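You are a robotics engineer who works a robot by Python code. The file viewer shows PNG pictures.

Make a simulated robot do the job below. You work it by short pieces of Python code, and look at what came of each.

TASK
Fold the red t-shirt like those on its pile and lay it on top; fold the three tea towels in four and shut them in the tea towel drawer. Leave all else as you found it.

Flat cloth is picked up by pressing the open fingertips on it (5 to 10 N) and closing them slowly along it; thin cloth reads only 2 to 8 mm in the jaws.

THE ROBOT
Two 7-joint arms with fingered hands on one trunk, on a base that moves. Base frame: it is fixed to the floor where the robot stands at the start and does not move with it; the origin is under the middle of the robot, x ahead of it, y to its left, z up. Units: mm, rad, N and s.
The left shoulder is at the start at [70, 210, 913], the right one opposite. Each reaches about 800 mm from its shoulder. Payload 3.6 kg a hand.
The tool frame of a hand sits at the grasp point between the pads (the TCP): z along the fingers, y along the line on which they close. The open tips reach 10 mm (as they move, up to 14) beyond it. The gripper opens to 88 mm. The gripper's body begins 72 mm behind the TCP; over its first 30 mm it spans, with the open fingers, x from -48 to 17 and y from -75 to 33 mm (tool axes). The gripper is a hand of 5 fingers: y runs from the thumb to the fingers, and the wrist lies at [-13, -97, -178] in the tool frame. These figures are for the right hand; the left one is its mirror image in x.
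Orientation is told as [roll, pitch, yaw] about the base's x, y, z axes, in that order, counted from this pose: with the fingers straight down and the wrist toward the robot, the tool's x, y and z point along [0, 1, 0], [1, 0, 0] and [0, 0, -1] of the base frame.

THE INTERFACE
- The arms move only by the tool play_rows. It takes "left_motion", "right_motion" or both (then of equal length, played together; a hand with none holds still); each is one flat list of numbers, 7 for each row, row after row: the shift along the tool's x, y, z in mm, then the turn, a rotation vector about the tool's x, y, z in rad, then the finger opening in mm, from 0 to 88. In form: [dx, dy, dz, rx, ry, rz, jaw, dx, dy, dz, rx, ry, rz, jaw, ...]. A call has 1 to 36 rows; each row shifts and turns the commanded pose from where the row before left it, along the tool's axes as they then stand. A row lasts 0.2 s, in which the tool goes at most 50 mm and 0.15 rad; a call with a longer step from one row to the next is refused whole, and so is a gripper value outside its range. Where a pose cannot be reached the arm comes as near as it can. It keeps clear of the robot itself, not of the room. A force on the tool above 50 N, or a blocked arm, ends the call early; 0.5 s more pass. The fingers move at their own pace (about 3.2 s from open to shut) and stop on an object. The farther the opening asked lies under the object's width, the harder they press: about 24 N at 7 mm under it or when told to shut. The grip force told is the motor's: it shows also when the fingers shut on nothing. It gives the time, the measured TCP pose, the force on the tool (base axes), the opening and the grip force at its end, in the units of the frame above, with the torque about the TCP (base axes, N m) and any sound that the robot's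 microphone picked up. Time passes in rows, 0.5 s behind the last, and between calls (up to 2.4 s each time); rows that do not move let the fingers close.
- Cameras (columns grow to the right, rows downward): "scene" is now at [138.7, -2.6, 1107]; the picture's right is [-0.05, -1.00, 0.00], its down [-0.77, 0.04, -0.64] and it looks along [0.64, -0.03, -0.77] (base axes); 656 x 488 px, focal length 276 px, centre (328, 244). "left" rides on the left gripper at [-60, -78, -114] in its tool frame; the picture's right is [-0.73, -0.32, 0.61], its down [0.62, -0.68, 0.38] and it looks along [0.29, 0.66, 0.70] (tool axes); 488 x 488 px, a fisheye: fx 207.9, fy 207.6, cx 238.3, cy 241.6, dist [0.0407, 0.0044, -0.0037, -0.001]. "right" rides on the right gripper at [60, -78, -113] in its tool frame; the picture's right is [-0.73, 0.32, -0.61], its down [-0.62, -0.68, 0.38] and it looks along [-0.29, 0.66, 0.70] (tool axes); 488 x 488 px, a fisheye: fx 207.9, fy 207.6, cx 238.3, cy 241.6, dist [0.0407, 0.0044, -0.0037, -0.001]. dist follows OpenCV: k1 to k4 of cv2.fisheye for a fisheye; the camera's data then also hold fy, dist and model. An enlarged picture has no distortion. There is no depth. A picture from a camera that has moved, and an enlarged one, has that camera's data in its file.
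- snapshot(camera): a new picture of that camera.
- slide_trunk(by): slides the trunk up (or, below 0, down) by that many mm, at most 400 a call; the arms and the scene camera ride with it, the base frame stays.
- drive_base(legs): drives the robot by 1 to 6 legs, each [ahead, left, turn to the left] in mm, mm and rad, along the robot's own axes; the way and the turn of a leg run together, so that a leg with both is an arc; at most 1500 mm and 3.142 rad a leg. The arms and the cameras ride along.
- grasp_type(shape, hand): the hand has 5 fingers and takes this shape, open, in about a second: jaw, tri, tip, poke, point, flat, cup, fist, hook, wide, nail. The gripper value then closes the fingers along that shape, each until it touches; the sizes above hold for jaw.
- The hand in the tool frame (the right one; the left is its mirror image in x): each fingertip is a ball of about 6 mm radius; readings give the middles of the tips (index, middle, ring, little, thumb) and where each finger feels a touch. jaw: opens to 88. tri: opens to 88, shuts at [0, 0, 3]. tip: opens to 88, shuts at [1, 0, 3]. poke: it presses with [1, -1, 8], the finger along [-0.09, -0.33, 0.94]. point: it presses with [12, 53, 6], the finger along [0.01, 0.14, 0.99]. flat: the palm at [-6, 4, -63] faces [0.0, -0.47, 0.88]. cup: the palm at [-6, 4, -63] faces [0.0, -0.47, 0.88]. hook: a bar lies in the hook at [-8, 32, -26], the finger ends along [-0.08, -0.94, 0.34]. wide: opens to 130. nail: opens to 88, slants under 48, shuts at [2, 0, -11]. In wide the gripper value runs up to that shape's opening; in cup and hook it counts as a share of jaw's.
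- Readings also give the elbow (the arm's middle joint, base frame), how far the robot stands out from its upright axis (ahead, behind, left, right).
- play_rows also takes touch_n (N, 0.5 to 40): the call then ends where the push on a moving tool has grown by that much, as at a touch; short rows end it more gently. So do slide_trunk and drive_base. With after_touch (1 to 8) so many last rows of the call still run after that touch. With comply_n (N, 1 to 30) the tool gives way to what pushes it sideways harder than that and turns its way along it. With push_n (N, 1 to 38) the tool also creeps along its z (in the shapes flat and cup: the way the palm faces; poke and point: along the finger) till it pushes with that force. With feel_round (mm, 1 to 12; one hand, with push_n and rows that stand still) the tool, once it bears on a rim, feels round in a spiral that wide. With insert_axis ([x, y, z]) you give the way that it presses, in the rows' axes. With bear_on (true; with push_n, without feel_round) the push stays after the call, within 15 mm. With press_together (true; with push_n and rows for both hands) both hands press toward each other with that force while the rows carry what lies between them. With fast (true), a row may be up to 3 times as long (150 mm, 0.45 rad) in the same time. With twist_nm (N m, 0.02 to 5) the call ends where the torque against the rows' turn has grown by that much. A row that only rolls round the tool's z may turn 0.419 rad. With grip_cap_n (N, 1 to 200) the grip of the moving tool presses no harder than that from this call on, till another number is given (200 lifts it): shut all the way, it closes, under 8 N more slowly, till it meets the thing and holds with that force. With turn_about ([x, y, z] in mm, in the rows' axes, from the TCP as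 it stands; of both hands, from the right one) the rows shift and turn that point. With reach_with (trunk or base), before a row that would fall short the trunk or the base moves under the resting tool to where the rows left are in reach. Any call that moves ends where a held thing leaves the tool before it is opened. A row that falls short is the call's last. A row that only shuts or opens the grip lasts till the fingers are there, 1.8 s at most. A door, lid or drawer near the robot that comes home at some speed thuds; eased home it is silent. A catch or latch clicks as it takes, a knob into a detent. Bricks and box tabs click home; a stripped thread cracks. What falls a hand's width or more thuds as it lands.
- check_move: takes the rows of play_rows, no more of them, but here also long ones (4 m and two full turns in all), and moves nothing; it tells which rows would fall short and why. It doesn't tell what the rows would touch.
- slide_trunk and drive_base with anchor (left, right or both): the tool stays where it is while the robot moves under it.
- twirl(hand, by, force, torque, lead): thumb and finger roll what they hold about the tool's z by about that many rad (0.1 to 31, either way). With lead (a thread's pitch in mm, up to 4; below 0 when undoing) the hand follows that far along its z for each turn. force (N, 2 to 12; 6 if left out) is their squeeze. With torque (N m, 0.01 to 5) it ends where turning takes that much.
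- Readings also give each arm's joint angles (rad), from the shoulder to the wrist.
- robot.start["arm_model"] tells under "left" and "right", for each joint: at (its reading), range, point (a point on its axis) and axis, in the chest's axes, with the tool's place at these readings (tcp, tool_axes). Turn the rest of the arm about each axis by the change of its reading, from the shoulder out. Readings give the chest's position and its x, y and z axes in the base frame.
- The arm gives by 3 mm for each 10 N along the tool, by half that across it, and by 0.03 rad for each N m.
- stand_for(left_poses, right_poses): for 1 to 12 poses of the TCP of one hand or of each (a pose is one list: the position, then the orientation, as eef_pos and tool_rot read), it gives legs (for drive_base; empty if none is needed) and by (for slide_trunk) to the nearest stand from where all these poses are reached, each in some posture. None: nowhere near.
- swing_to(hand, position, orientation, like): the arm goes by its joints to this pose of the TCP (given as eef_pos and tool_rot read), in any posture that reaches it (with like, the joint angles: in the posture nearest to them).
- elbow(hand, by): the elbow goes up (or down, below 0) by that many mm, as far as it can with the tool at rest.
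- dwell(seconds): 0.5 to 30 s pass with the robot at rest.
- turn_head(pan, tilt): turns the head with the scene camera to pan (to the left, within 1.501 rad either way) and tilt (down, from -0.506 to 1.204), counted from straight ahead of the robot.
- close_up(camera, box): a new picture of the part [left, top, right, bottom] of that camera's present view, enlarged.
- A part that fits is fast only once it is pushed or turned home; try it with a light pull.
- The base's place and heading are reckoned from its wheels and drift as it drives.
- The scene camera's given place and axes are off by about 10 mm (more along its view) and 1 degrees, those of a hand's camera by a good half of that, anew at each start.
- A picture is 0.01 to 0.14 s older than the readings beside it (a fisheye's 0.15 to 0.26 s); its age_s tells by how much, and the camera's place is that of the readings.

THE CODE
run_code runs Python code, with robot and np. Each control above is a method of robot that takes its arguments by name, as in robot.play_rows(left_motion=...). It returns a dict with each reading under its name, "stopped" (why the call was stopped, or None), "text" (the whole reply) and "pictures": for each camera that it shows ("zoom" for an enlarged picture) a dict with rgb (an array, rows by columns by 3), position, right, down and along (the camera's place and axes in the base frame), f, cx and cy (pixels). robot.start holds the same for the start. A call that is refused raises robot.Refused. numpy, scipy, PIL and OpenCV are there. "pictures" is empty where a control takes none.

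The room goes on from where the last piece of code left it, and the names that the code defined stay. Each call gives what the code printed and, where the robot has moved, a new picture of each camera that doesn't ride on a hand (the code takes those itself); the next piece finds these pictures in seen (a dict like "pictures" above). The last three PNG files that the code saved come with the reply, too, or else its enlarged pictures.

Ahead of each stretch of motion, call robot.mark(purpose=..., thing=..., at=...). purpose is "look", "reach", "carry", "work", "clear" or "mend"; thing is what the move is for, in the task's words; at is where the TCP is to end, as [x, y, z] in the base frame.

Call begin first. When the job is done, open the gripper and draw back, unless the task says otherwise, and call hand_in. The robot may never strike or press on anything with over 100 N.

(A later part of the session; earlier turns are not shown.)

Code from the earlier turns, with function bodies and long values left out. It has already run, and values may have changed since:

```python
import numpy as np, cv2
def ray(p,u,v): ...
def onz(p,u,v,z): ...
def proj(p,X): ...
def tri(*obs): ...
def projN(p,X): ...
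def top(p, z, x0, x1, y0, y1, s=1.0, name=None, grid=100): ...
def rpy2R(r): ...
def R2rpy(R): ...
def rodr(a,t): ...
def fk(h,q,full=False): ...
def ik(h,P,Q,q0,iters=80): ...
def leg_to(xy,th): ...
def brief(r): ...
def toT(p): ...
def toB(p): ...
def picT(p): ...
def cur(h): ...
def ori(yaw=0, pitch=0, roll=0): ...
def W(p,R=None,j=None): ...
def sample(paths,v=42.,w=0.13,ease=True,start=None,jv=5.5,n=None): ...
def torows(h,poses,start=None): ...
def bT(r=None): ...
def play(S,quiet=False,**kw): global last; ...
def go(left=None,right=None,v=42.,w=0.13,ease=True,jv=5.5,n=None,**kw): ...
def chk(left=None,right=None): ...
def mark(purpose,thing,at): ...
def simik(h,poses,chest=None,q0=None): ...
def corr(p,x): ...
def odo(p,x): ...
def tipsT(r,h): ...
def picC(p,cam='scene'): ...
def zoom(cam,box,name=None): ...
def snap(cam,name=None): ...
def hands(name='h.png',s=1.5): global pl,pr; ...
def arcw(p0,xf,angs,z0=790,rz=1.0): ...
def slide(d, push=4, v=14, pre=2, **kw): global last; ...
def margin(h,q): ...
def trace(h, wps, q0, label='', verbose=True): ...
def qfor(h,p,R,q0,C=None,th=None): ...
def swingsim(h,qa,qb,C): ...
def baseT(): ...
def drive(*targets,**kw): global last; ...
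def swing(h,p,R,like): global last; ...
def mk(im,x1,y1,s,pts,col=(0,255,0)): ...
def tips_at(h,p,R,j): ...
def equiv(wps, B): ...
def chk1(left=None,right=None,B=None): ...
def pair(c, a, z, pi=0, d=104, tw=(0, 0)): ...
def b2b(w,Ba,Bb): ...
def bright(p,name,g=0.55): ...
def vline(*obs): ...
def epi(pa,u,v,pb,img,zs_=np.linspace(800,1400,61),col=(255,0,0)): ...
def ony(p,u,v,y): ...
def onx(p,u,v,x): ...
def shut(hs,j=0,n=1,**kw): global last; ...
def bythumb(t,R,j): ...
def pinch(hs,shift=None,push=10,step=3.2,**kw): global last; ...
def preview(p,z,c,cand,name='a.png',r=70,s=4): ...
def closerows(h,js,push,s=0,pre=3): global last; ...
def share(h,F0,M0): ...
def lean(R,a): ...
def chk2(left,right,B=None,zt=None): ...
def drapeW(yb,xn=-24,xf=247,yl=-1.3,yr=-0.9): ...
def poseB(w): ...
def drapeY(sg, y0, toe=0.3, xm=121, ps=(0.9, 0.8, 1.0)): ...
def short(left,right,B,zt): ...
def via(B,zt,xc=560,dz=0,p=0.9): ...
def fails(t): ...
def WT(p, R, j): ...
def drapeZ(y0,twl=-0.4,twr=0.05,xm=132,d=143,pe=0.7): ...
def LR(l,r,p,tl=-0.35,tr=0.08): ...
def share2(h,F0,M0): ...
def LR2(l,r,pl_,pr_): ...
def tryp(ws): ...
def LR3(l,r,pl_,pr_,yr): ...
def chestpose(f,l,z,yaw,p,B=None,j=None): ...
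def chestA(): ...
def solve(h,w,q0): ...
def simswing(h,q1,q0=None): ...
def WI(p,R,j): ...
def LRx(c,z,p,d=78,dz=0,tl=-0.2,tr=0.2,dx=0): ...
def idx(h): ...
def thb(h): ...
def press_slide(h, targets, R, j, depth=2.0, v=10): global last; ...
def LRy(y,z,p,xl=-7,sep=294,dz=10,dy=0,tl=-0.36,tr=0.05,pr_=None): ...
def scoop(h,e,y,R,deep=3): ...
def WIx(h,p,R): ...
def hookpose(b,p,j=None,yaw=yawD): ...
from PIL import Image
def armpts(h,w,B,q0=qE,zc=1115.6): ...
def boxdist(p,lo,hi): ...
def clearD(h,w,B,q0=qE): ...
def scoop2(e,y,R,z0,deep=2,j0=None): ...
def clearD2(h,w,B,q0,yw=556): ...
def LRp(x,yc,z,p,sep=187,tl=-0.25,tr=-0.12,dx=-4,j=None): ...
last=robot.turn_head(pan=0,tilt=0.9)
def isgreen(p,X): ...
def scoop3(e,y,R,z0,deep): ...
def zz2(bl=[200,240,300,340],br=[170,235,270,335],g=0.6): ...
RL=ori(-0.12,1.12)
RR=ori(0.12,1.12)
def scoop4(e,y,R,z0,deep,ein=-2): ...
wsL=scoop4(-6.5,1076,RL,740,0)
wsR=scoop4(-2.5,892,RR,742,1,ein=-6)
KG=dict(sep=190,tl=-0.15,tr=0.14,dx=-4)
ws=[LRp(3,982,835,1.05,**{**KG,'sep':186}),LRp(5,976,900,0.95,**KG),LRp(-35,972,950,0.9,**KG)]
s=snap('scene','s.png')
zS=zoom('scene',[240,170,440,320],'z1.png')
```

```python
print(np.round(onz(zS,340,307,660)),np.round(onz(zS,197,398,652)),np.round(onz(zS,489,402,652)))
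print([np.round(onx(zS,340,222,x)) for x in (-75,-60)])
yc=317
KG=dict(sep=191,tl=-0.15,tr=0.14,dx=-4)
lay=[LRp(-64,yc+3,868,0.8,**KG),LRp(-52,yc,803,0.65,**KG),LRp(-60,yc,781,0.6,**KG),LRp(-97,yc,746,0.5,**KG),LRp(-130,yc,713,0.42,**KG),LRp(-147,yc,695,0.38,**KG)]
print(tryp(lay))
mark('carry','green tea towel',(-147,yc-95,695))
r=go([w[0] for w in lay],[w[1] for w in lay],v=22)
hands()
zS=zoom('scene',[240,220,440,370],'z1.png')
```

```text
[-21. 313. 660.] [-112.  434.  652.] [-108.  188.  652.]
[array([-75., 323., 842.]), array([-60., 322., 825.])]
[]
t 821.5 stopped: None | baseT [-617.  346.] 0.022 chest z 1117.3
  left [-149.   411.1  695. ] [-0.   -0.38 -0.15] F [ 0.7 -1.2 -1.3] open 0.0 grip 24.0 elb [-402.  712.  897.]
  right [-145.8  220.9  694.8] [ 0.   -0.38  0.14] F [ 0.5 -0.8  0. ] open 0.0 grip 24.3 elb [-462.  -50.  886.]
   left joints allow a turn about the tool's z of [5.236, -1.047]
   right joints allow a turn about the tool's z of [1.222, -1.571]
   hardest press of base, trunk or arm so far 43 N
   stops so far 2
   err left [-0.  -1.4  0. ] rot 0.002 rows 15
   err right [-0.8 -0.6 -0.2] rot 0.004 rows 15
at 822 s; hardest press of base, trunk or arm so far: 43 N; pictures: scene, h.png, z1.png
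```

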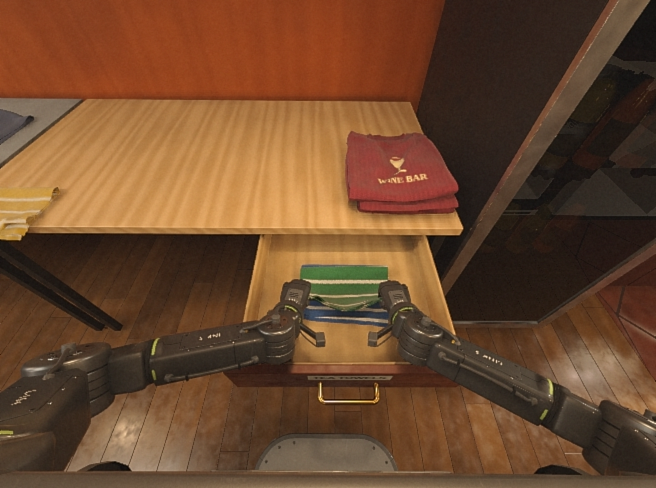

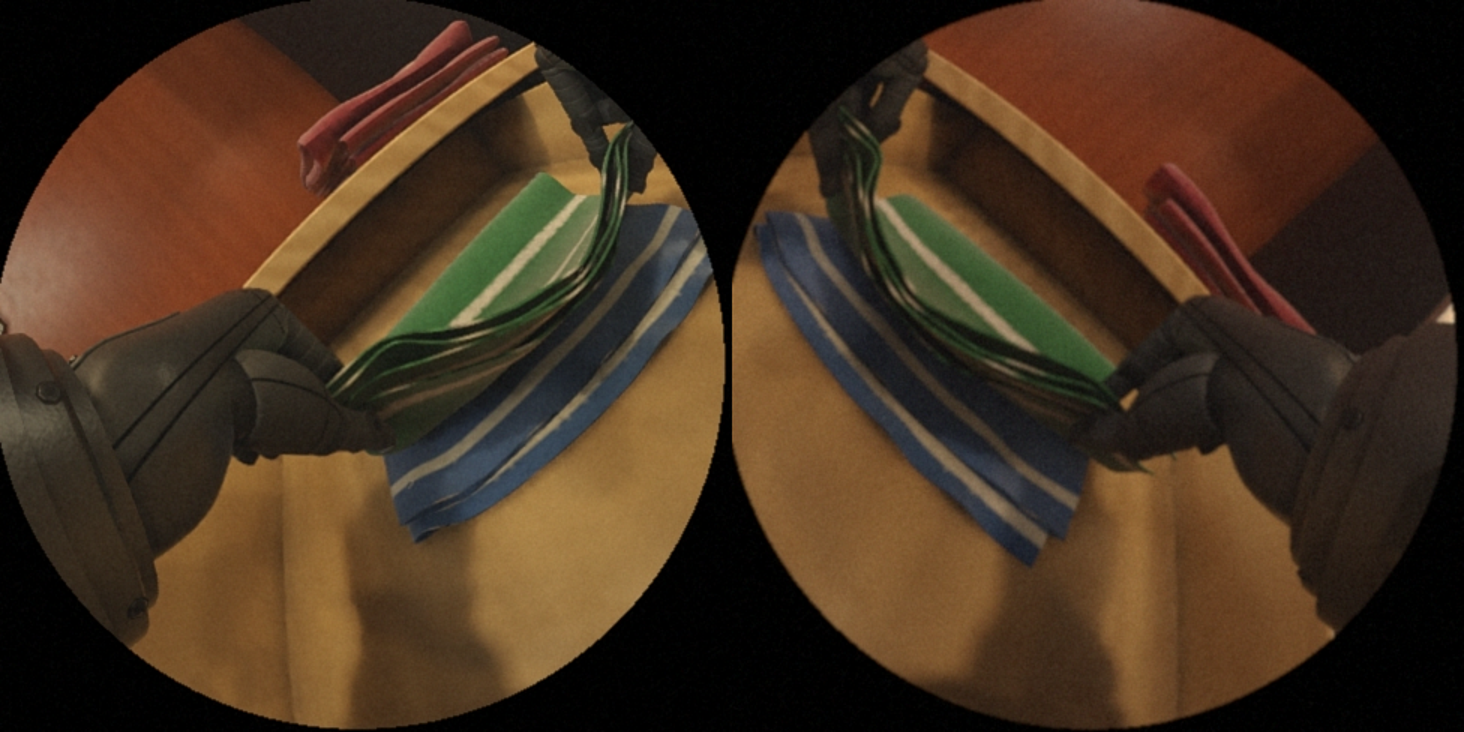

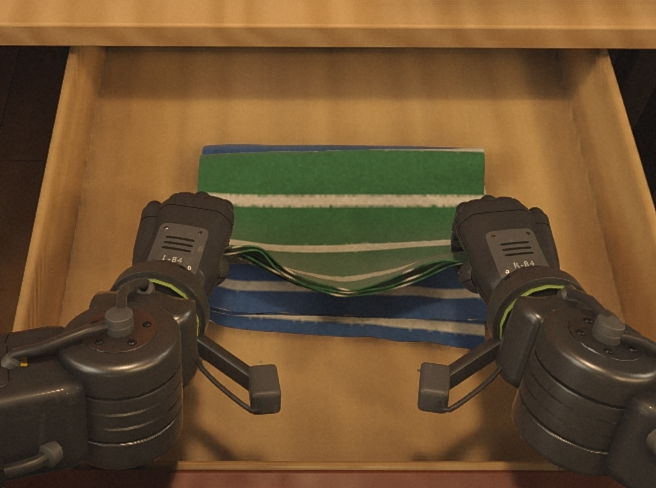

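```python
def release_in_drawer(thing):
    tl_,tr_=thb('left'),thb('right'); RL,RR=cur('left')[1],cur('right')[1]
    mark('clear',thing,tr_+[-45,-8,65])
    go([WT(tl_,RL,26)],[WT(tr_,RR,26)],v=10,n=5,quiet=True)
    go([WT(tl_,RL,26)],[WT(tr_,RR,26)],n=1,quiet=True)
    print(last['left_opening'],last['right_opening'])
    go([WT(tl_+[-28,2,3],RL,26),WT(tl_+[-58,5,14],RL,26),WT(tl_+[-62,8,58],ori(-0.17,0.5),30)],[WT(tr_+[-28,-2,3],RR,26),WT(tr_+[-58,-5,14],RR,26),WT(tr_+[-62,-8,58],ori(0.16,0.5),30)],v=14)
release_in_drawer('green tea towel')
hands()
zS=zoom('scene',[240,220,440,370],'z1.png')
```

```text
24.5 25.5
t 826.3 stopped: None | baseT [-617.  346.] 0.022 chest z 1116.5
  left [-198.4  416.9  758.9] [ 0.   -0.5  -0.17] F [ 0.6 -1.2 -2.2] open 27.6 grip 0.0 elb [-423.  743.  906.]
  right [-197.9  213.3  757.5] [-0.   -0.5   0.16] F [-0.1 -0.7 -0.1] open 29.4 grip 0.1 elb [-498.  -84.  907.]
   left joints allow a turn about the tool's z of [1.92, -1.047]
   right joints allow a turn about the tool's z of [1.222, -1.745]
   hardest press of base, trunk or arm so far 43 N
   stops so far 2
   err left [-0.1  0.1  0.2] rot 0.005 rows 9
   err right [-0.7 -0.6  0.1] rot 0.005 rows 9
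at 826 s; hardest press of base, trunk or arm so far: 43 N; pictures: scene, h.png, z1.png
```

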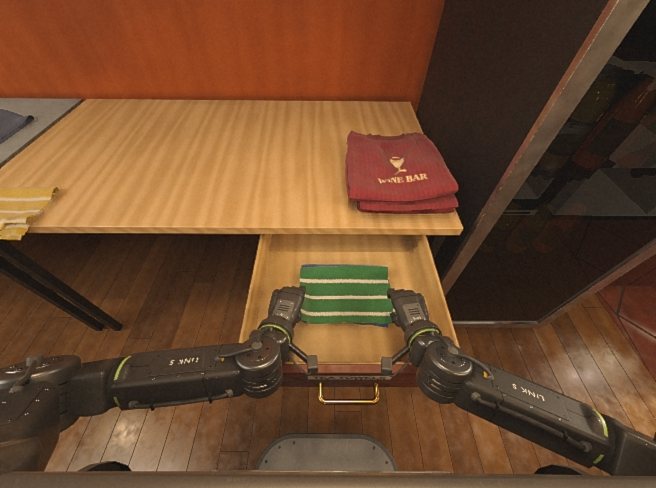

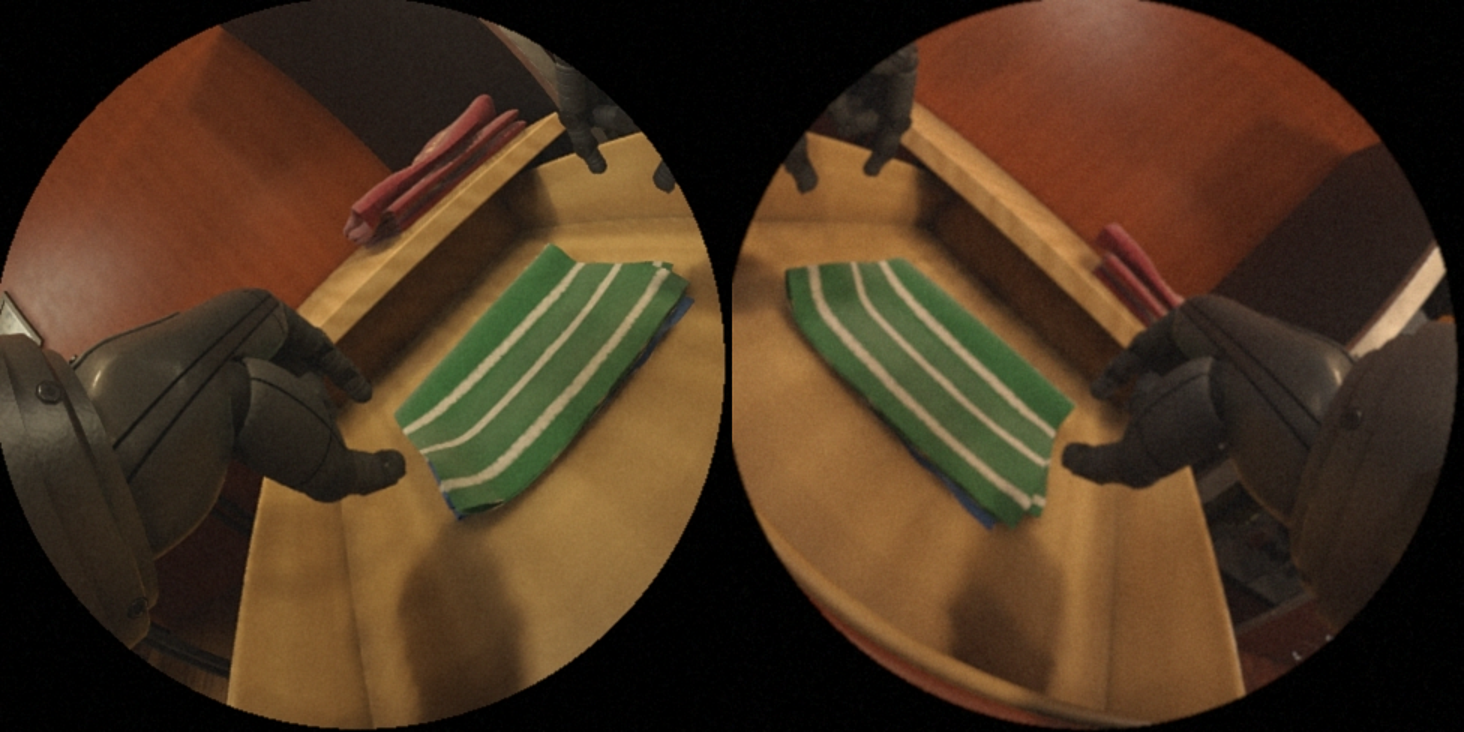

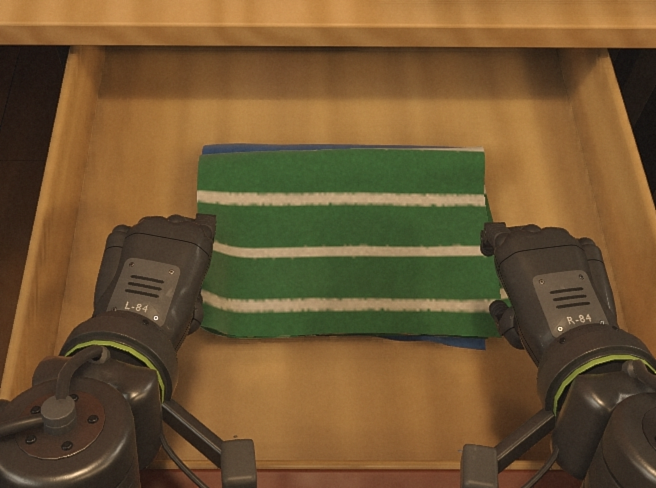

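```python
wl=chestpose(440,95,850,-0.12,1.12,j=55); wr=chestpose(440,-95,850,0.12,1.12,j=55)
print(tryp([(wl,wr)]))
mark('reach','yellow tea towel',(-110,1180,850))
r=go([wl],[wr],v=30)
assert last['stopped'] is None
r=drive((-610,700,0.02),(-552,1272,0.02))
print(last['stopped'],baseT())
s=snap('scene','s.png')
hands()
zS=zoom('scene',[250,180,420,306],'z1.png')
```

```text
[]
t 828.1 stopped: None | baseT [-617.  346.] 0.022 chest z 1116.8
  left [-179.7  450.1  849.4] [-0.   -1.12 -0.1 ] F [ 1.1 -2.8 -5.4] open 57.0 grip 0.0 elb [-479.  754.  891.]
  right [-175.   260.2  849.8] [-0.   -1.12  0.14] F [ 0.4 -1.7  0.9] open 56.0 grip 0.0 elb [-507.  -41.  867.]
   left joints allow a turn about the tool's z of [4.189, -1.571]
   right joints allow a turn about the tool's z of [1.571, -4.189]
   hardest press of base, trunk or arm so far 43 N
   stops so far 2
   err left [-0.  -0.1 -0.6] rot 0.004 rows 6
   err right [ 0.4 -0.1 -0.2] rot 0.006 rows 6
t 833.6 stopped: None | baseT [-546. 1264.] 0.004 chest z 1116.8
  left [-105.4 1362.7  849.4] [-0.   -1.12 -0.11] F [ 0.7 -2.7 -4.2] open 57.0 grip 0.0 elb [-400. 1670.  892.]
  right [-103.9 1172.4  850. ] [-0.   -1.12  0.13] F [ 0.5 -1.7  1.2] open 56.0 grip 0.1 elb [-440.  877.  867.]
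   hardest press of base, trunk or arm so far 43 N
   stops so far 2
None [-546.47722235 1263.95092684    0.004     ]
at 834 s; hardest press of base, trunk or arm so far: 43 N; pictures: scene, s.png, h.png, z1.png
```

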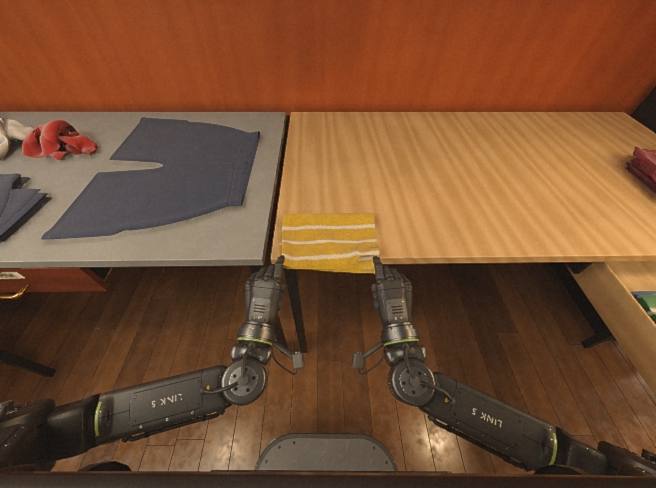

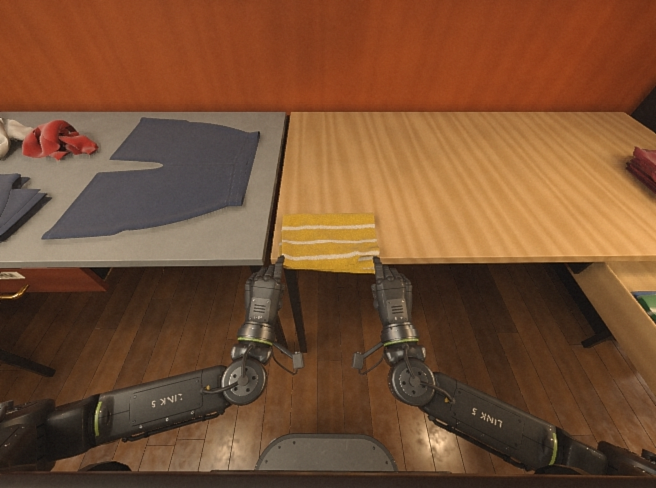

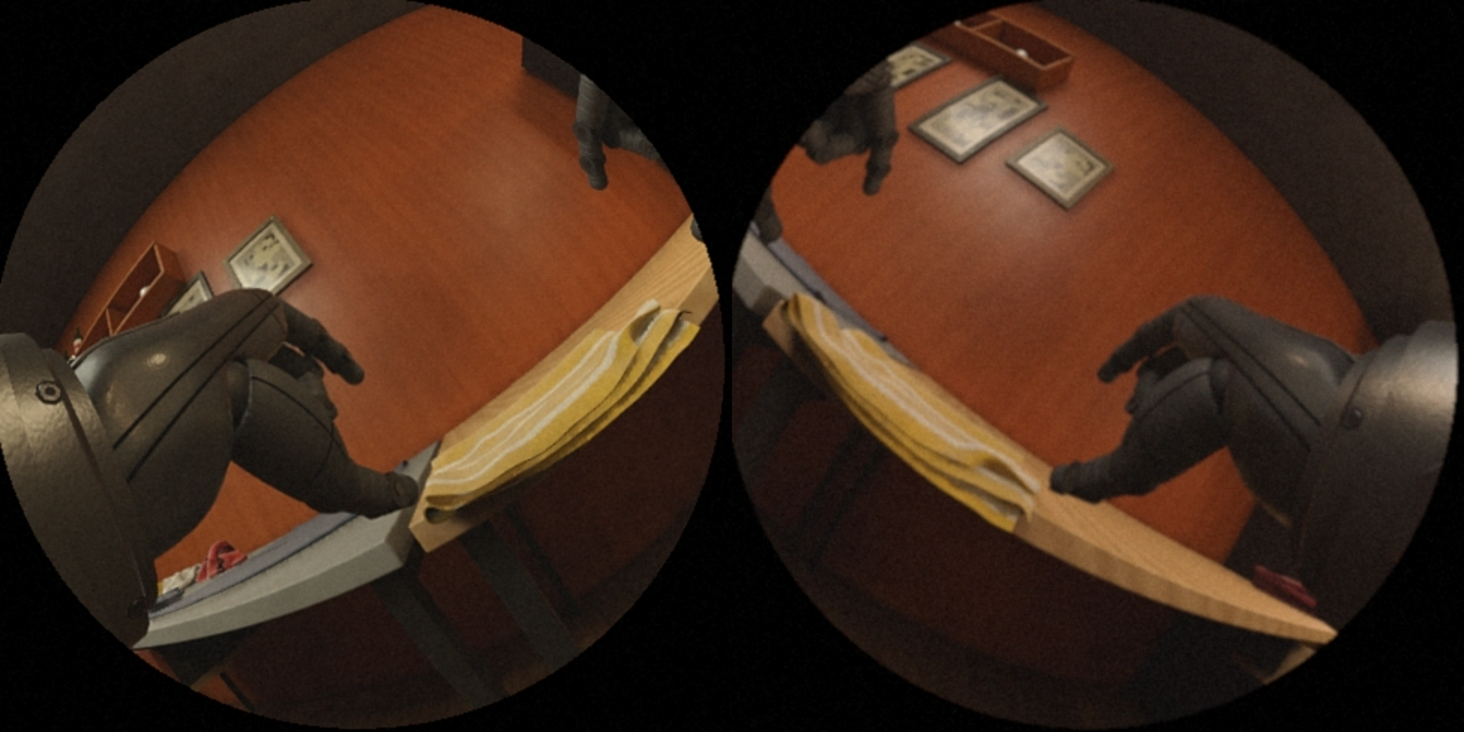

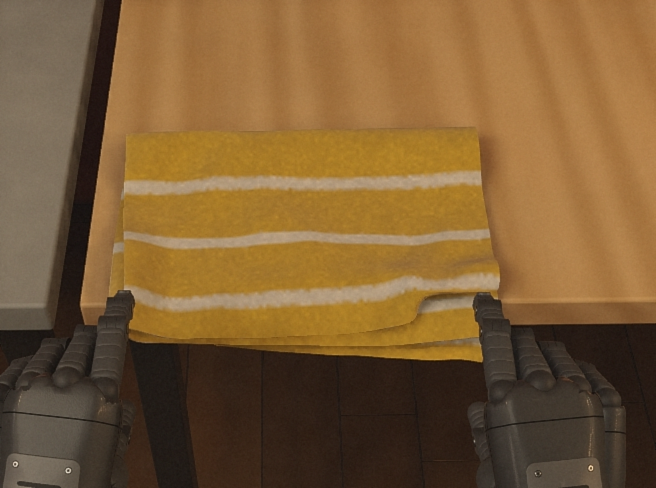

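```python
a1=zoom('left',[390,175,480,265]); a2=zoom('right',[135,280,225,370])
im=np.hstack([a1['rgb'],a2['rgb']]); im=np.clip((im/255.)**0.7*255,0,255).astype(np.uint8)
Image.fromarray(im).resize((1464,732),Image.BICUBIC).save('hz.png')
b1=zoom('left',[260,290,350,380]); b2=zoom('right',[10,180,100,270])
im=np.hstack([b1['rgb'],b2['rgb']]); im=np.clip((im/255.)**0.7*255,0,255).astype(np.uint8)
Image.fromarray(im).resize((1464,732),Image.BICUBIC).save('hz2.png')
zS2=zoom('scene',[335,235,395,280],'z2.png')
```

```text
at 834 s; hardest press of base, trunk or arm so far: 43 N; pictures: hz.png, hz2.png, z2.png
```

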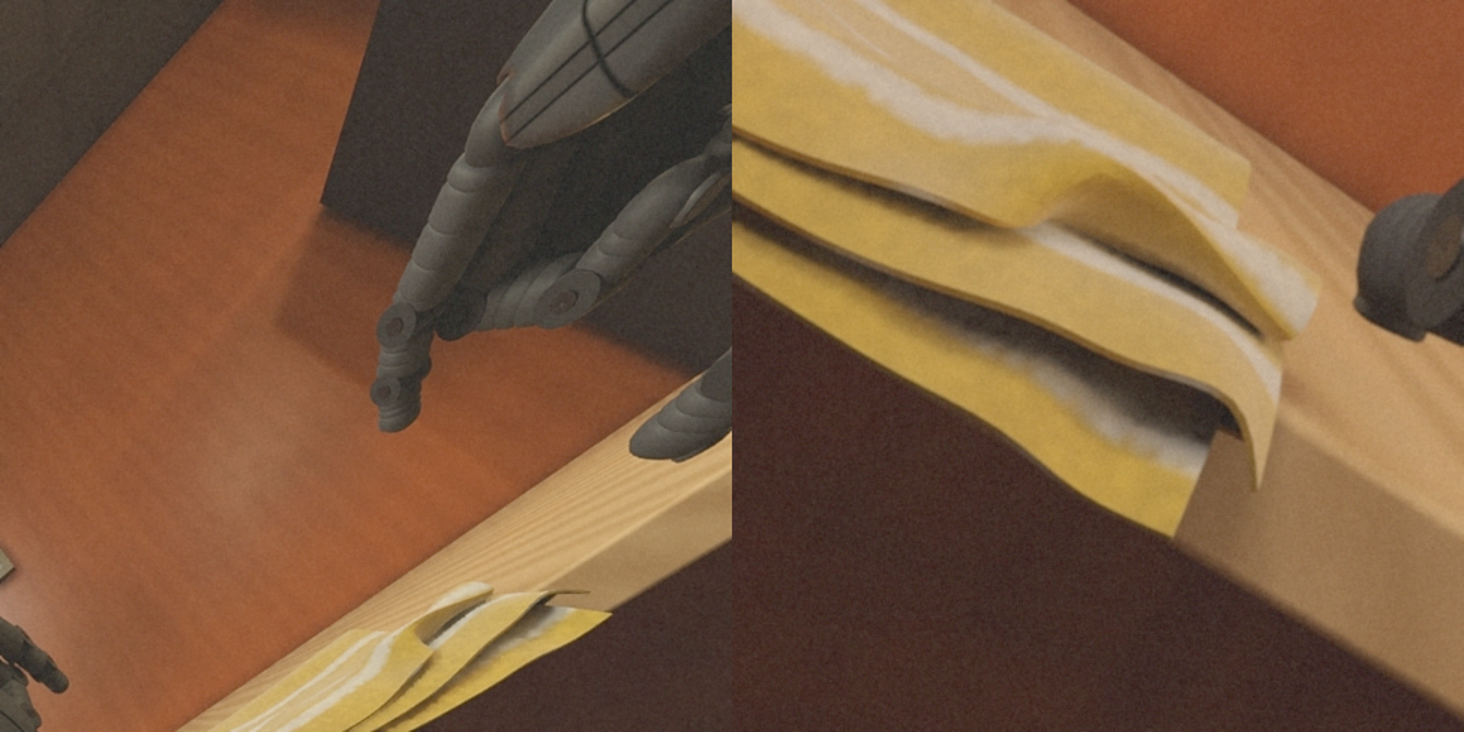

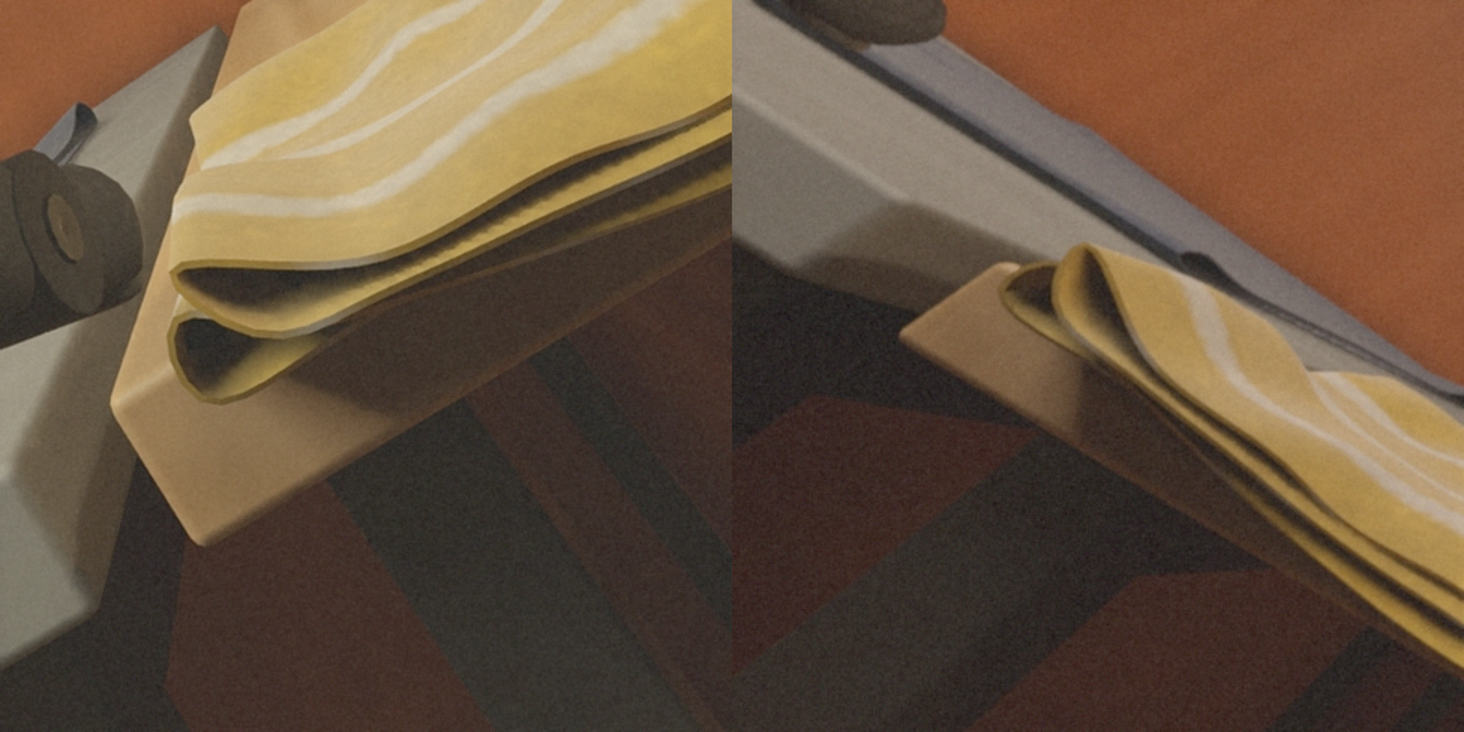

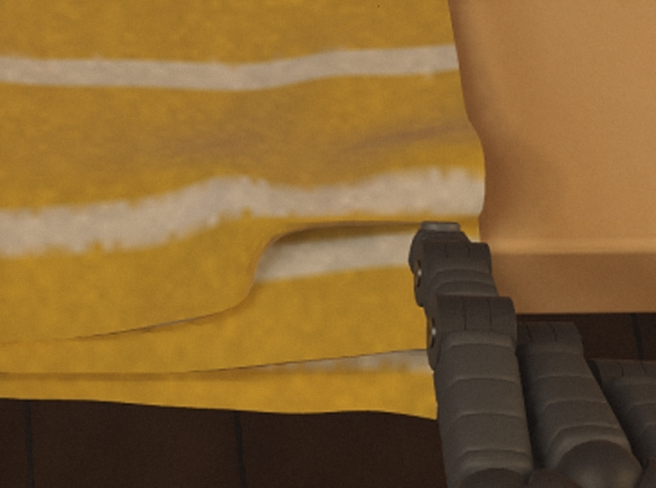

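```python
k=488/732
print('low R corner',tri((a1,611*k,613*k),(a2,(1174-732)*k,535*k)))
print('mid R corner',tri((a1,588*k,593*k),(a2,(1256-732)*k,488*k)))
print('tuck start',tri((a1,432*k,652*k),(a2,(1020-732)*k,228*k)),tri((zS2,245,300),(a2,(1020-732)*k,228*k)))
print('tuck R',tri((a1,492*k,590*k),(a2,(1305-732)*k,315*k)))
print('up L',tri((b1,172*k,272*k),(b2,(1083-732)*k,245*k)))
print('low L',tri((b1,172*k,330*k),(b2,(1022-732)*k,268*k)))
print('table corner top',tri((b1,112*k,405*k),(b2,(1000-732)*k,265*k)),'bottom',tri((b1,200*k,546*k),(b2,(899-732)*k,335*k)))
print('edge',np.round(onz(zS,540,298,780),1),np.round(onz(zS,85,304,780),1))
print('lower hem L', tri((zS,165,344),(b1,330*k,337*k)))
print('spine',np.round(onz(zS,126,132,798)),np.round(onz(zS,476,127,798)))
print('leg',tri((b1,330*k,482*k),(b2,(1035-732)*k,440*k)))
print('near edges',[np.round(onz(zS,u,v,775)) for u,v in [(140,342),(230,346),(330,355),(420,359),(475,361)]])
```

```text
low R corner (array([ -47.2, 1156.6,  765.2]), [0.6, 0.6])
mid R corner (array([ -38. , 1147.3,  773.2]), [0.8, 0.8])
tuck start (array([ -23.9, 1198. ,  782.7]), [0.5, 0.5]) (array([ -30.6, 1198.6,  784.5]), [0.1, 0.1])
tuck R (array([ -11.7, 1148.7,  791.7]), [2.5, 2.5])
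up L (array([ -37.9, 1380.3,  795.2]), [0.7, 0.7])
low L (array([ -32.7, 1387.4,  785.1]), [2.5, 2.5])
table corner top (array([  -6.3, 1412.8,  775.9]), [0.6, 0.6]) bottom (array([  -6.7, 1412.7,  750.2]), [0.1, 0.1])
edge [  -9.1 1117.2  780. ] [ -18.7 1405.2  780. ]
lower hem L (array([ -48.9, 1357.4,  779.8]), [5.4, 5.4])
spine [ 117. 1393.  798.] [ 126. 1148.  798.]
leg (array([  19.5, 1393.1,  738.5]), [0.4, 0.4])
near edges [array([ -44., 1368.,  775.]), array([ -46., 1313.,  775.]), array([ -51., 1251.,  775.]), array([ -53., 1196.,  775.]), array([ -54., 1162.,  775.])]
at 834 s; hardest press of base, trunk or arm so far: 43 N; pictures: none, as the robot has not moved
```

```python
print('table corner',tri((zS,81,303),(b1,112*k,405*k)),tri((zS,83,324),(b1,200*k,546*k)))
print('up L',tri((zS,131,331),(b1,172*k,272*k)))
pl_=snap('left')
for u,v in [(165,344),(200,345),(230,347),(330,355),(400,358),(420,359),(475,361)]:
    for zz in np.arange(735,800,0.5):
        X=onz(zS,u,v,zz); uu,vv=proj(pl_,X); c=pl_['rgb'][int(round(vv)),int(round(uu))].astype(float)
        if c[1]>90 and c[2]<0.55*c[1]: print(u,np.round(X)); break
print('edge right by left cam', onz(pl_,700/1.5,281/1.5,780), onz(pl_,712/1.5,312/1.5,750))
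print('leg',onx(b1,330*k,482*k,10),onx(b1,465*k,400*k,10), onz(zS,133,347,700))
```

```text
table corner (array([ -17.6, 1408.2,  779.4]), [0.2, 0.2]) (array([ -15. , 1410.4,  753. ]), [0.7, 0.7])
up L (array([ -52.5, 1373.2,  798.9]), [2.9, 2.9])
165 [ -53. 1351.  787.]
200 [ -52. 1330.  786.]
230 [ -47. 1312.  776.]
330 [ -45. 1251.  766.]
400 [ -45. 1207.  764.]
420 [ -46. 1194.  764.]
475 [ -47. 1160.  764.]
edge right by left cam [ -25.26959917 1107.03028638  780.        ] [  -9.66845113 1101.39594575  750.        ]
leg [  10.         1390.52393251  742.38504377] [  10.         1360.76127254  742.77410697] [   2.62548972 1386.4731236   700.        ]
at 834 s; hardest press of base, trunk or arm so far: 43 N; pictures: none, as the robot has not moved
```

```python
RL=ori(-0.2,1.12); RR=ori(0.2,1.12)
def scoop5(e,y,R,z0,deep):
    sp=R[2,1]
    def jz(z,zi): return float(np.clip((zi-z)/sp-12,22,80))
    pts=[(e-78,z0+22,828),(e-58,z0,816),(e-14,z0+2,816),(e-12.5,765,819),(e-12,778,822),(e-10,790.5,825),(e+deep,792.5,825)]
    ws=[WT(np.array([x,y,z]),R,jz(z,zi)) for x,z,zi in pts]
    ws.append(WT(np.array([e+deep,y,792.5]),R,0))
    return ws
wsL=scoop5(-16,1354,RL,749,-2); wsR=scoop5(-12,1211,RR,747,-1)
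print(tryp(list(zip(wsL,wsR))))
mark('reach','yellow tea towel',wsR[-1][0])
r=go(wsL[:-1],wsR[:-1],v=15)
print(last['stopped'],thb('left'),thb('right'),idx('left'),idx('right'))
hands()
_=zz2([215,245,305,335],[180,245,270,335],0.55)
zS=zoom('scene',[250,180,420,306],'z1.png')
```

```text
[]
t 837.8 stopped: None | baseT [-546. 1264.] 0.004 chest z 1117.2
  left [ -12.2 1352.8  809.9] [-0.   -1.12 -0.2 ] F [ 0.4 -2.8 -4.5] open 22.4 grip 0.0 elb [-355. 1643.  889.]
  right [  -7.8 1212.5  810.2] [ 0.   -1.12  0.2 ] F [-0.  -2.   0.7] open 23.1 grip 0.0 elb [-377.  928.  853.]
   left joints allow a turn about the tool's z of [2.269, -1.92]
   right joints allow a turn about the tool's z of [1.745, -2.443]
   hardest press of base, trunk or arm so far 43 N
   stops so far 2
   err left [-0.1 -0.   0.3] rot 0.002 rows 18
   err right [-0.8  0.3  0.6] rot 0.003 rows 18
None [ -18.60929284 1353.9429565   791.61326315] [ -12.78886405 1211.4031771   792.21561944] [  -2.93133794 1350.52303574  823.84299899] [   2.79913644 1215.27725842  824.88771357]
at 838 s; hardest press of base, trunk or arm so far: 43 N; pictures: scene, h.png, hz.png, z1.png
```

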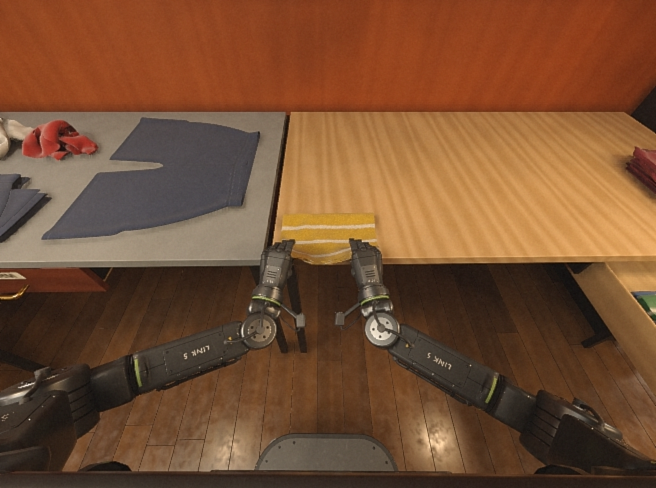

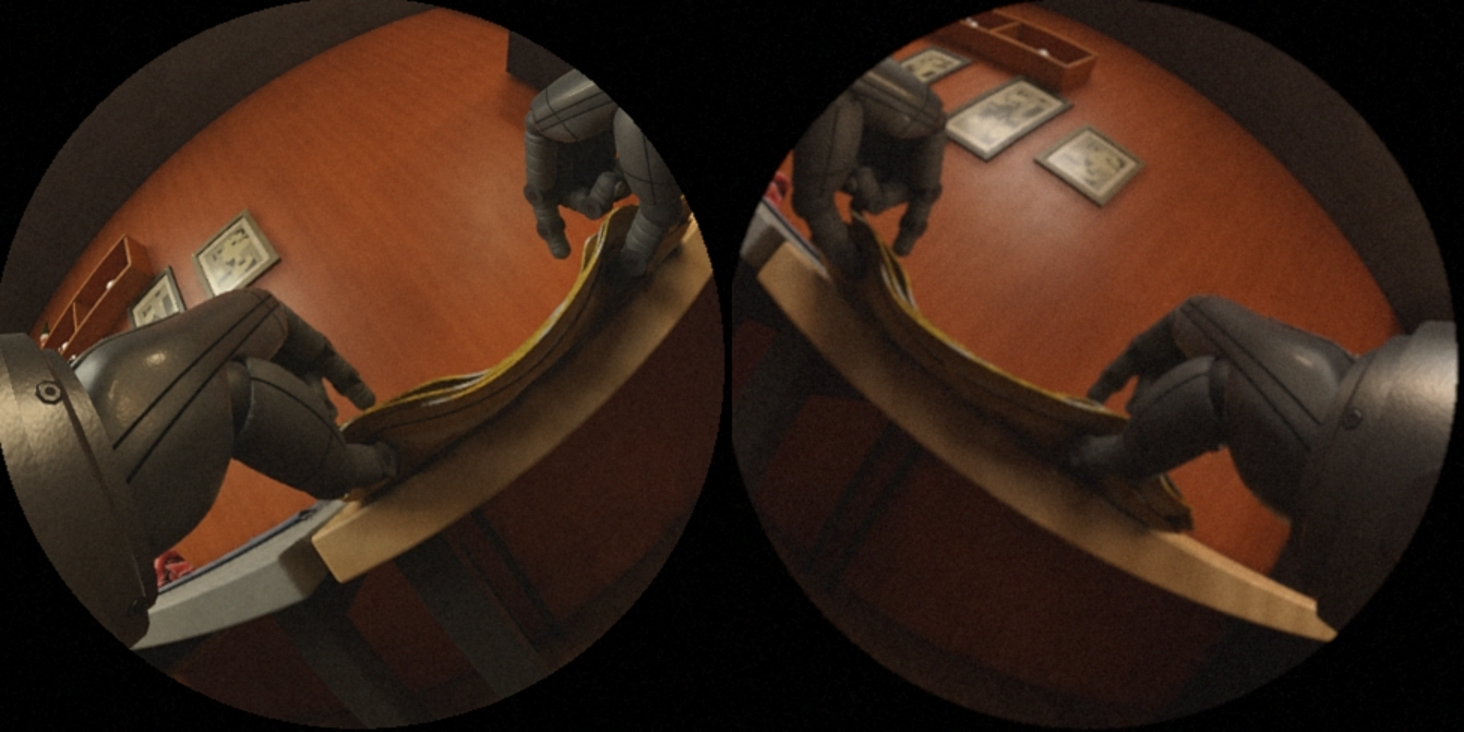

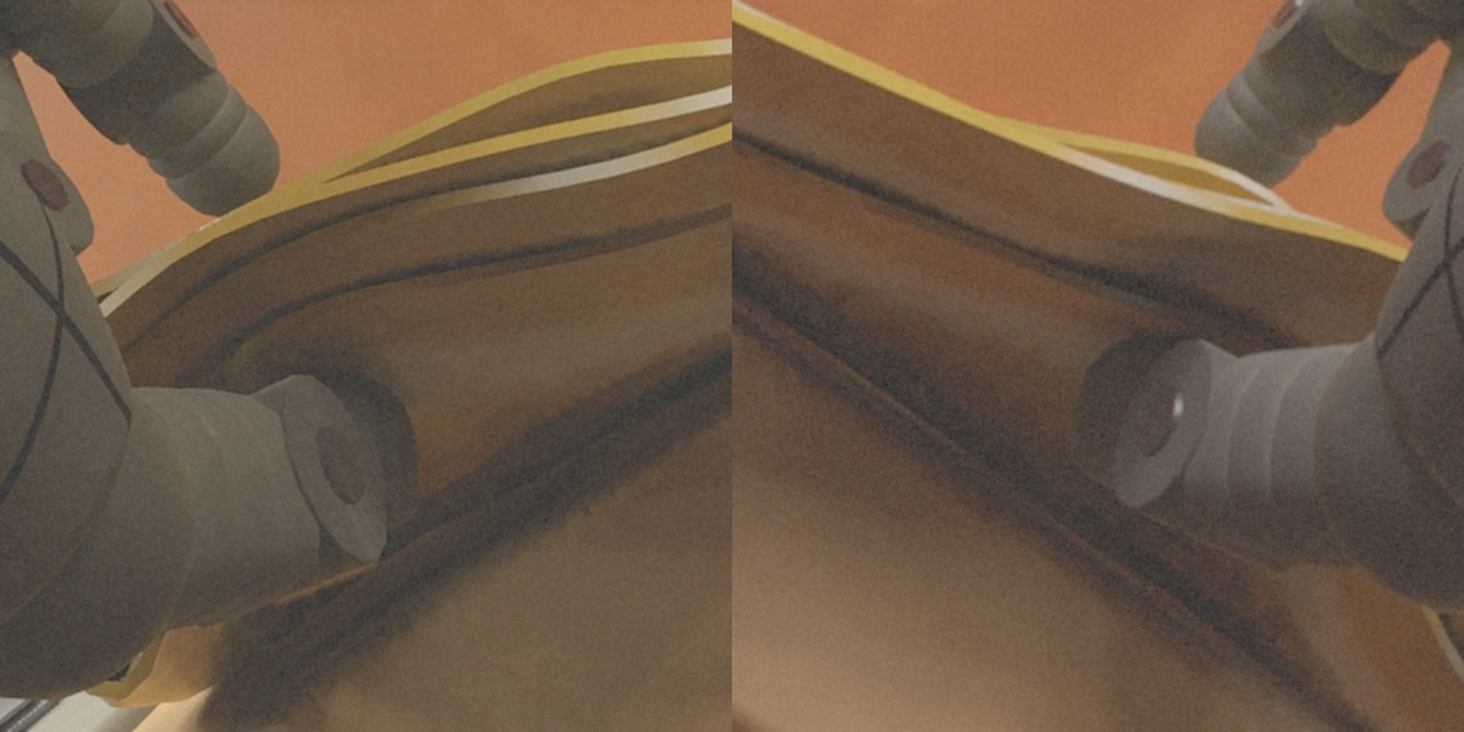

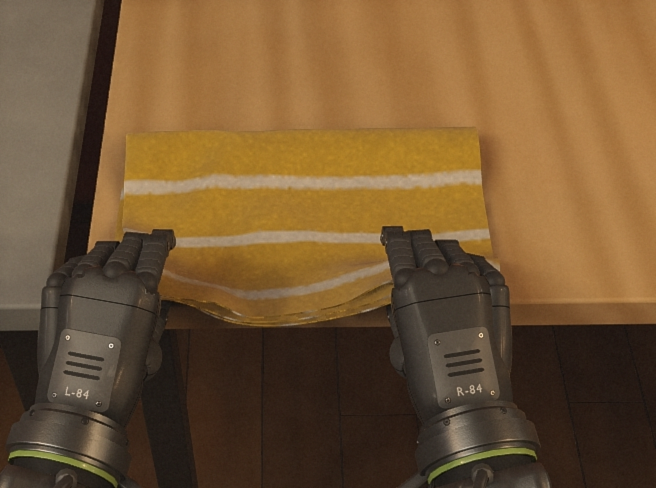

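```python
wl=wsL[-1]; wr=WT(np.array([-9,1211,792.5]),RR,0)
r=go([wl],[wr],v=12,quiet=True)
r=go([wl],[wr],n=1,quiet=True)
print(last['left_opening'],last['left_finger_force'],last['right_opening'],last['right_finger_force'])
KY=dict(sep=147,tl=-0.2,tr=0.2,dx=-7)
ws=[LRp(-6,1281,835,1.05,**{**KY,'sep':144}),LRp(0,1276,900,0.95,**KY),LRp(-8,1272,950,0.9,**KY)]
print(tryp(ws))
mark('carry','yellow tea towel',(-80,260,950))
r=go([w[0] for w in ws],[w[1] for w in ws],v=22)
hands()
zS=zoom('scene',[250,140,430,275],'z1.png')
```

```text
0.0 23.6 0.0 24.4
[]
t 842.9 stopped: None | baseT [-546. 1264.] 0.004 chest z 1116.8
  left [ -11.5 1344.9  950.6] [ 0.01 -0.9  -0.2 ] F [ 1.1 -2.2 -3.7] open 0.0 grip 24.5 elb [-308. 1668.  946.]
  right [  -5.1 1197.9  950.4] [ 0.   -0.91  0.2 ] F [ 0.5 -1.6 -0.1] open 0.0 grip 24.9 elb [-324.  895.  900.]
   left joints allow a turn about the tool's z of [1.745, -1.047]
   right joints allow a turn about the tool's z of [1.047, -1.745]
   hardest press of base, trunk or arm so far 43 N
   stops so far 2
   err left [ 0.  -0.6  0.6] rot 0.004 rows 8
   err right [-0.6 -0.6  0.4] rot 0.007 rows 8
at 844 s; hardest press of base, trunk or arm so far: 43 N; pictures: scene, h.png, z1.png
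```

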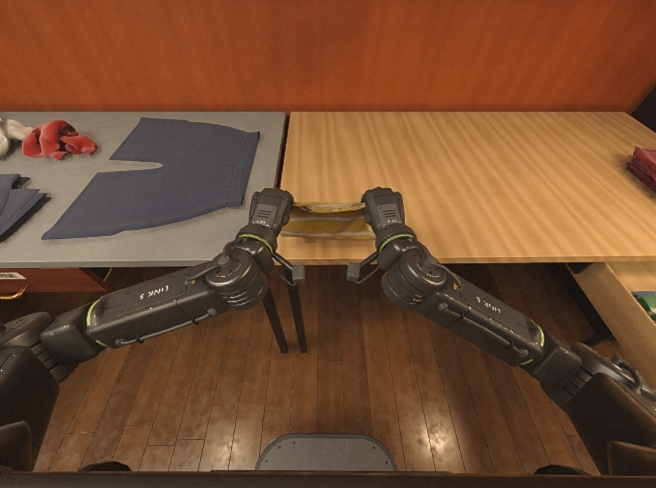

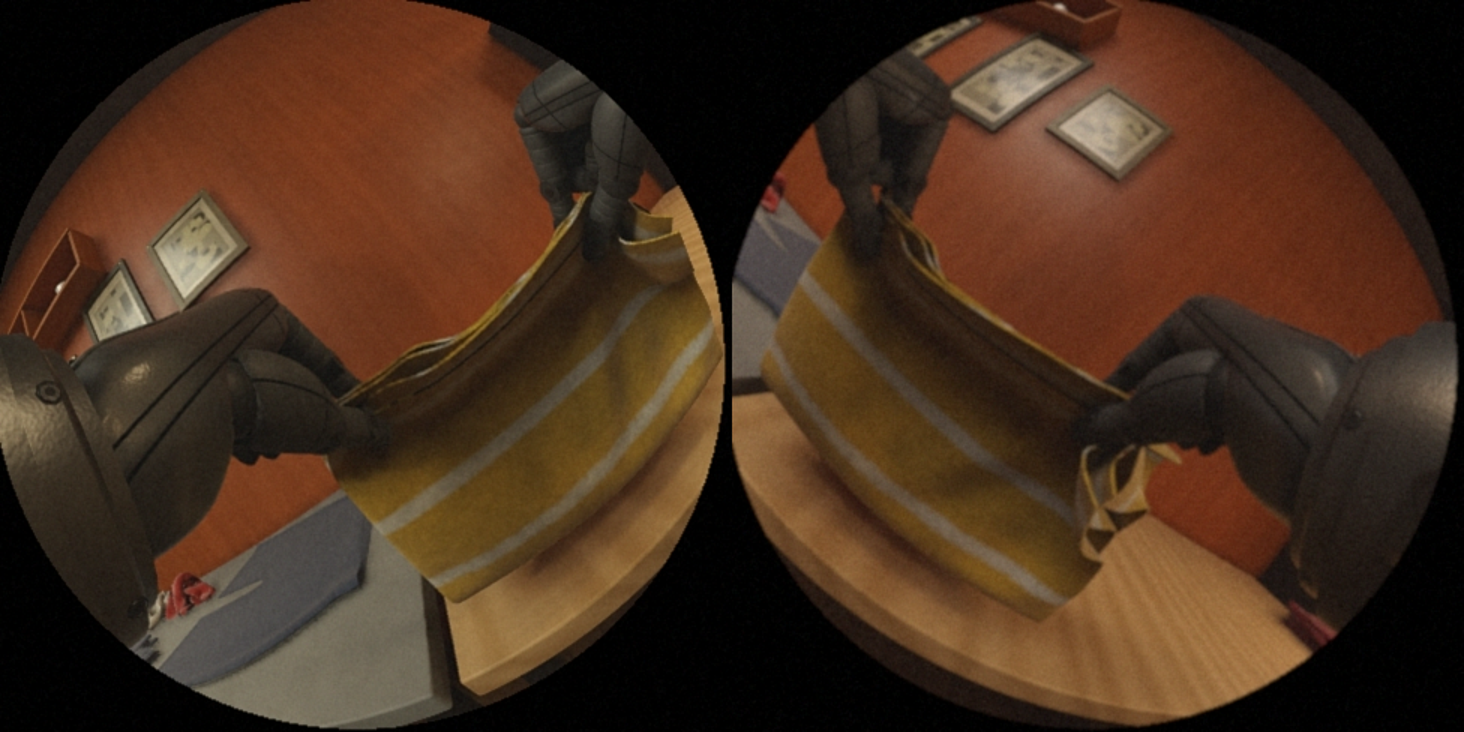

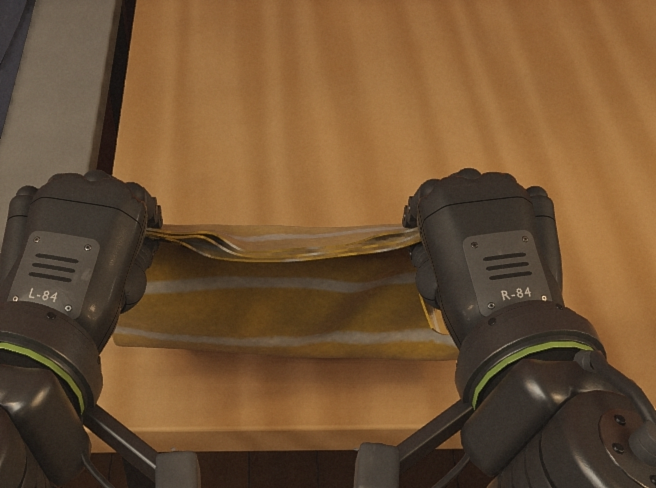

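```python
a1=zoom('left',[380,105,480,205]); a2=zoom('right',[205,275,315,385])
im=np.hstack([a1['rgb'],a2['rgb']]); im=np.clip((im/255.)**0.55*255,0,255).astype(np.uint8)
Image.fromarray(im).resize((1464,732),Image.BICUBIC).save('hz.png')
```

```text
at 845 s; hardest press of base, trunk or arm so far: 43 N; pictures: hz.png
```

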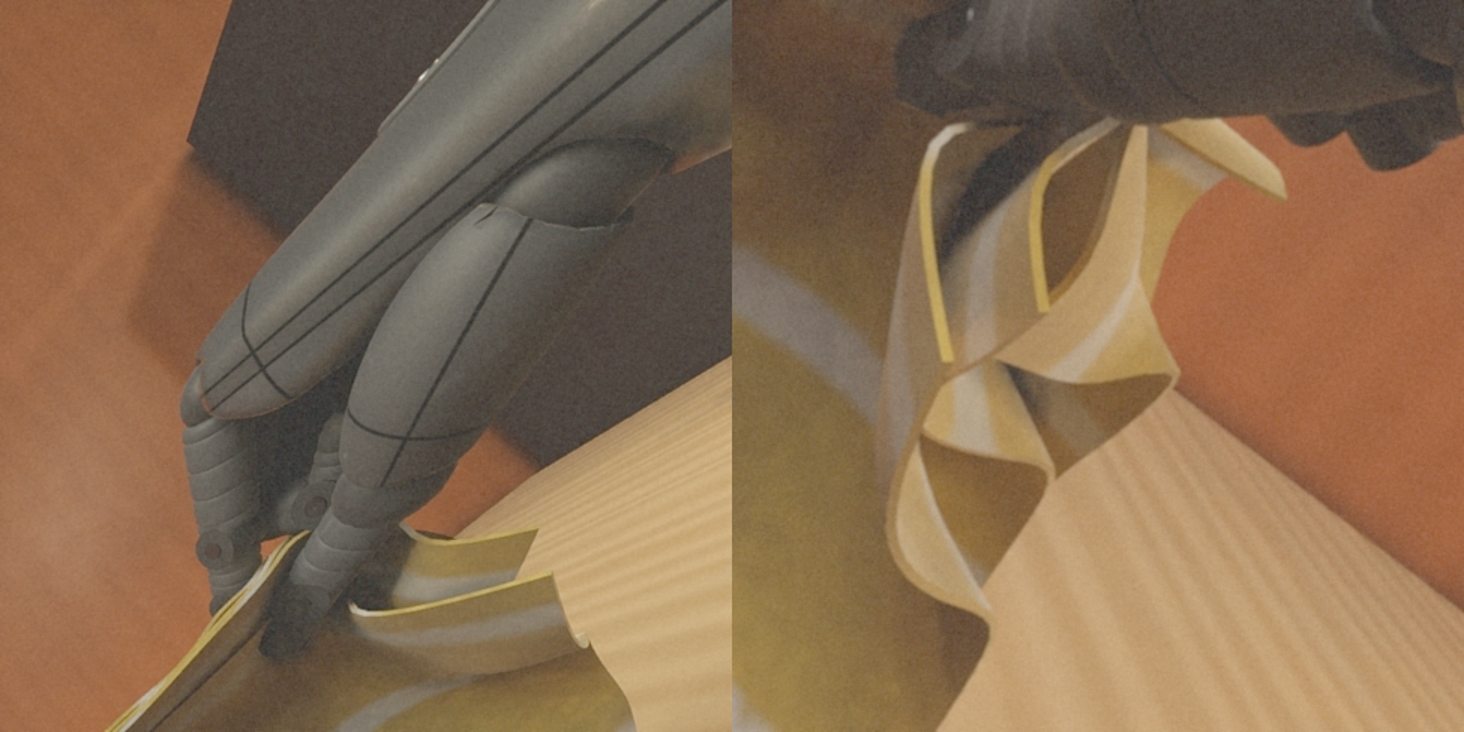

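```python
ycy=1270
ws=[LRp(70,ycy,930,0.88,**KY),LRp(82,ycy,900,0.88,**KY),LRp(38,ycy,862,0.92,**KY),LRp(-8,ycy,838,1.0,**KY),LRp(-38,ycy,815,1.08,**KY)]
print(tryp(ws))
mark('mend','yellow tea towel',(-35,1160,815))
r=go([w[0] for w in ws],[w[1] for w in ws],v=20)
hands()
zS=zoom('scene',[250,180,420,306],'z1.png')
```

```text
[]
t 848.1 stopped: None | baseT [-546. 1264.] 0.004 chest z 1116.4
  left [ -42.2 1344.   814.9] [ 0.   -1.08 -0.2 ] F [ 0.5 -3.1 -4.2] open 0.0 grip 23.4 elb [-374. 1648.  882.]
  right [ -35.3 1196.7  815. ] [ 0.   -1.07  0.2 ] F [ 0.9 -1.8  1. ] open 0.0 grip 24.5 elb [-415.  916.  847.]
   left joints allow a turn about the tool's z of [4.189, -1.745]
   right joints allow a turn about the tool's z of [1.571, -4.363]
   hardest press of base, trunk or arm so far 43 N
   stops so far 2
   err left [-0.7  0.5 -0.1] rot 0.002 rows 15
   err right [-0.8  0.2 -0. ] rot 0.008 rows 15
at 848 s; hardest press of base, trunk or arm so far: 43 N; pictures: scene, h.png, z1.png
```

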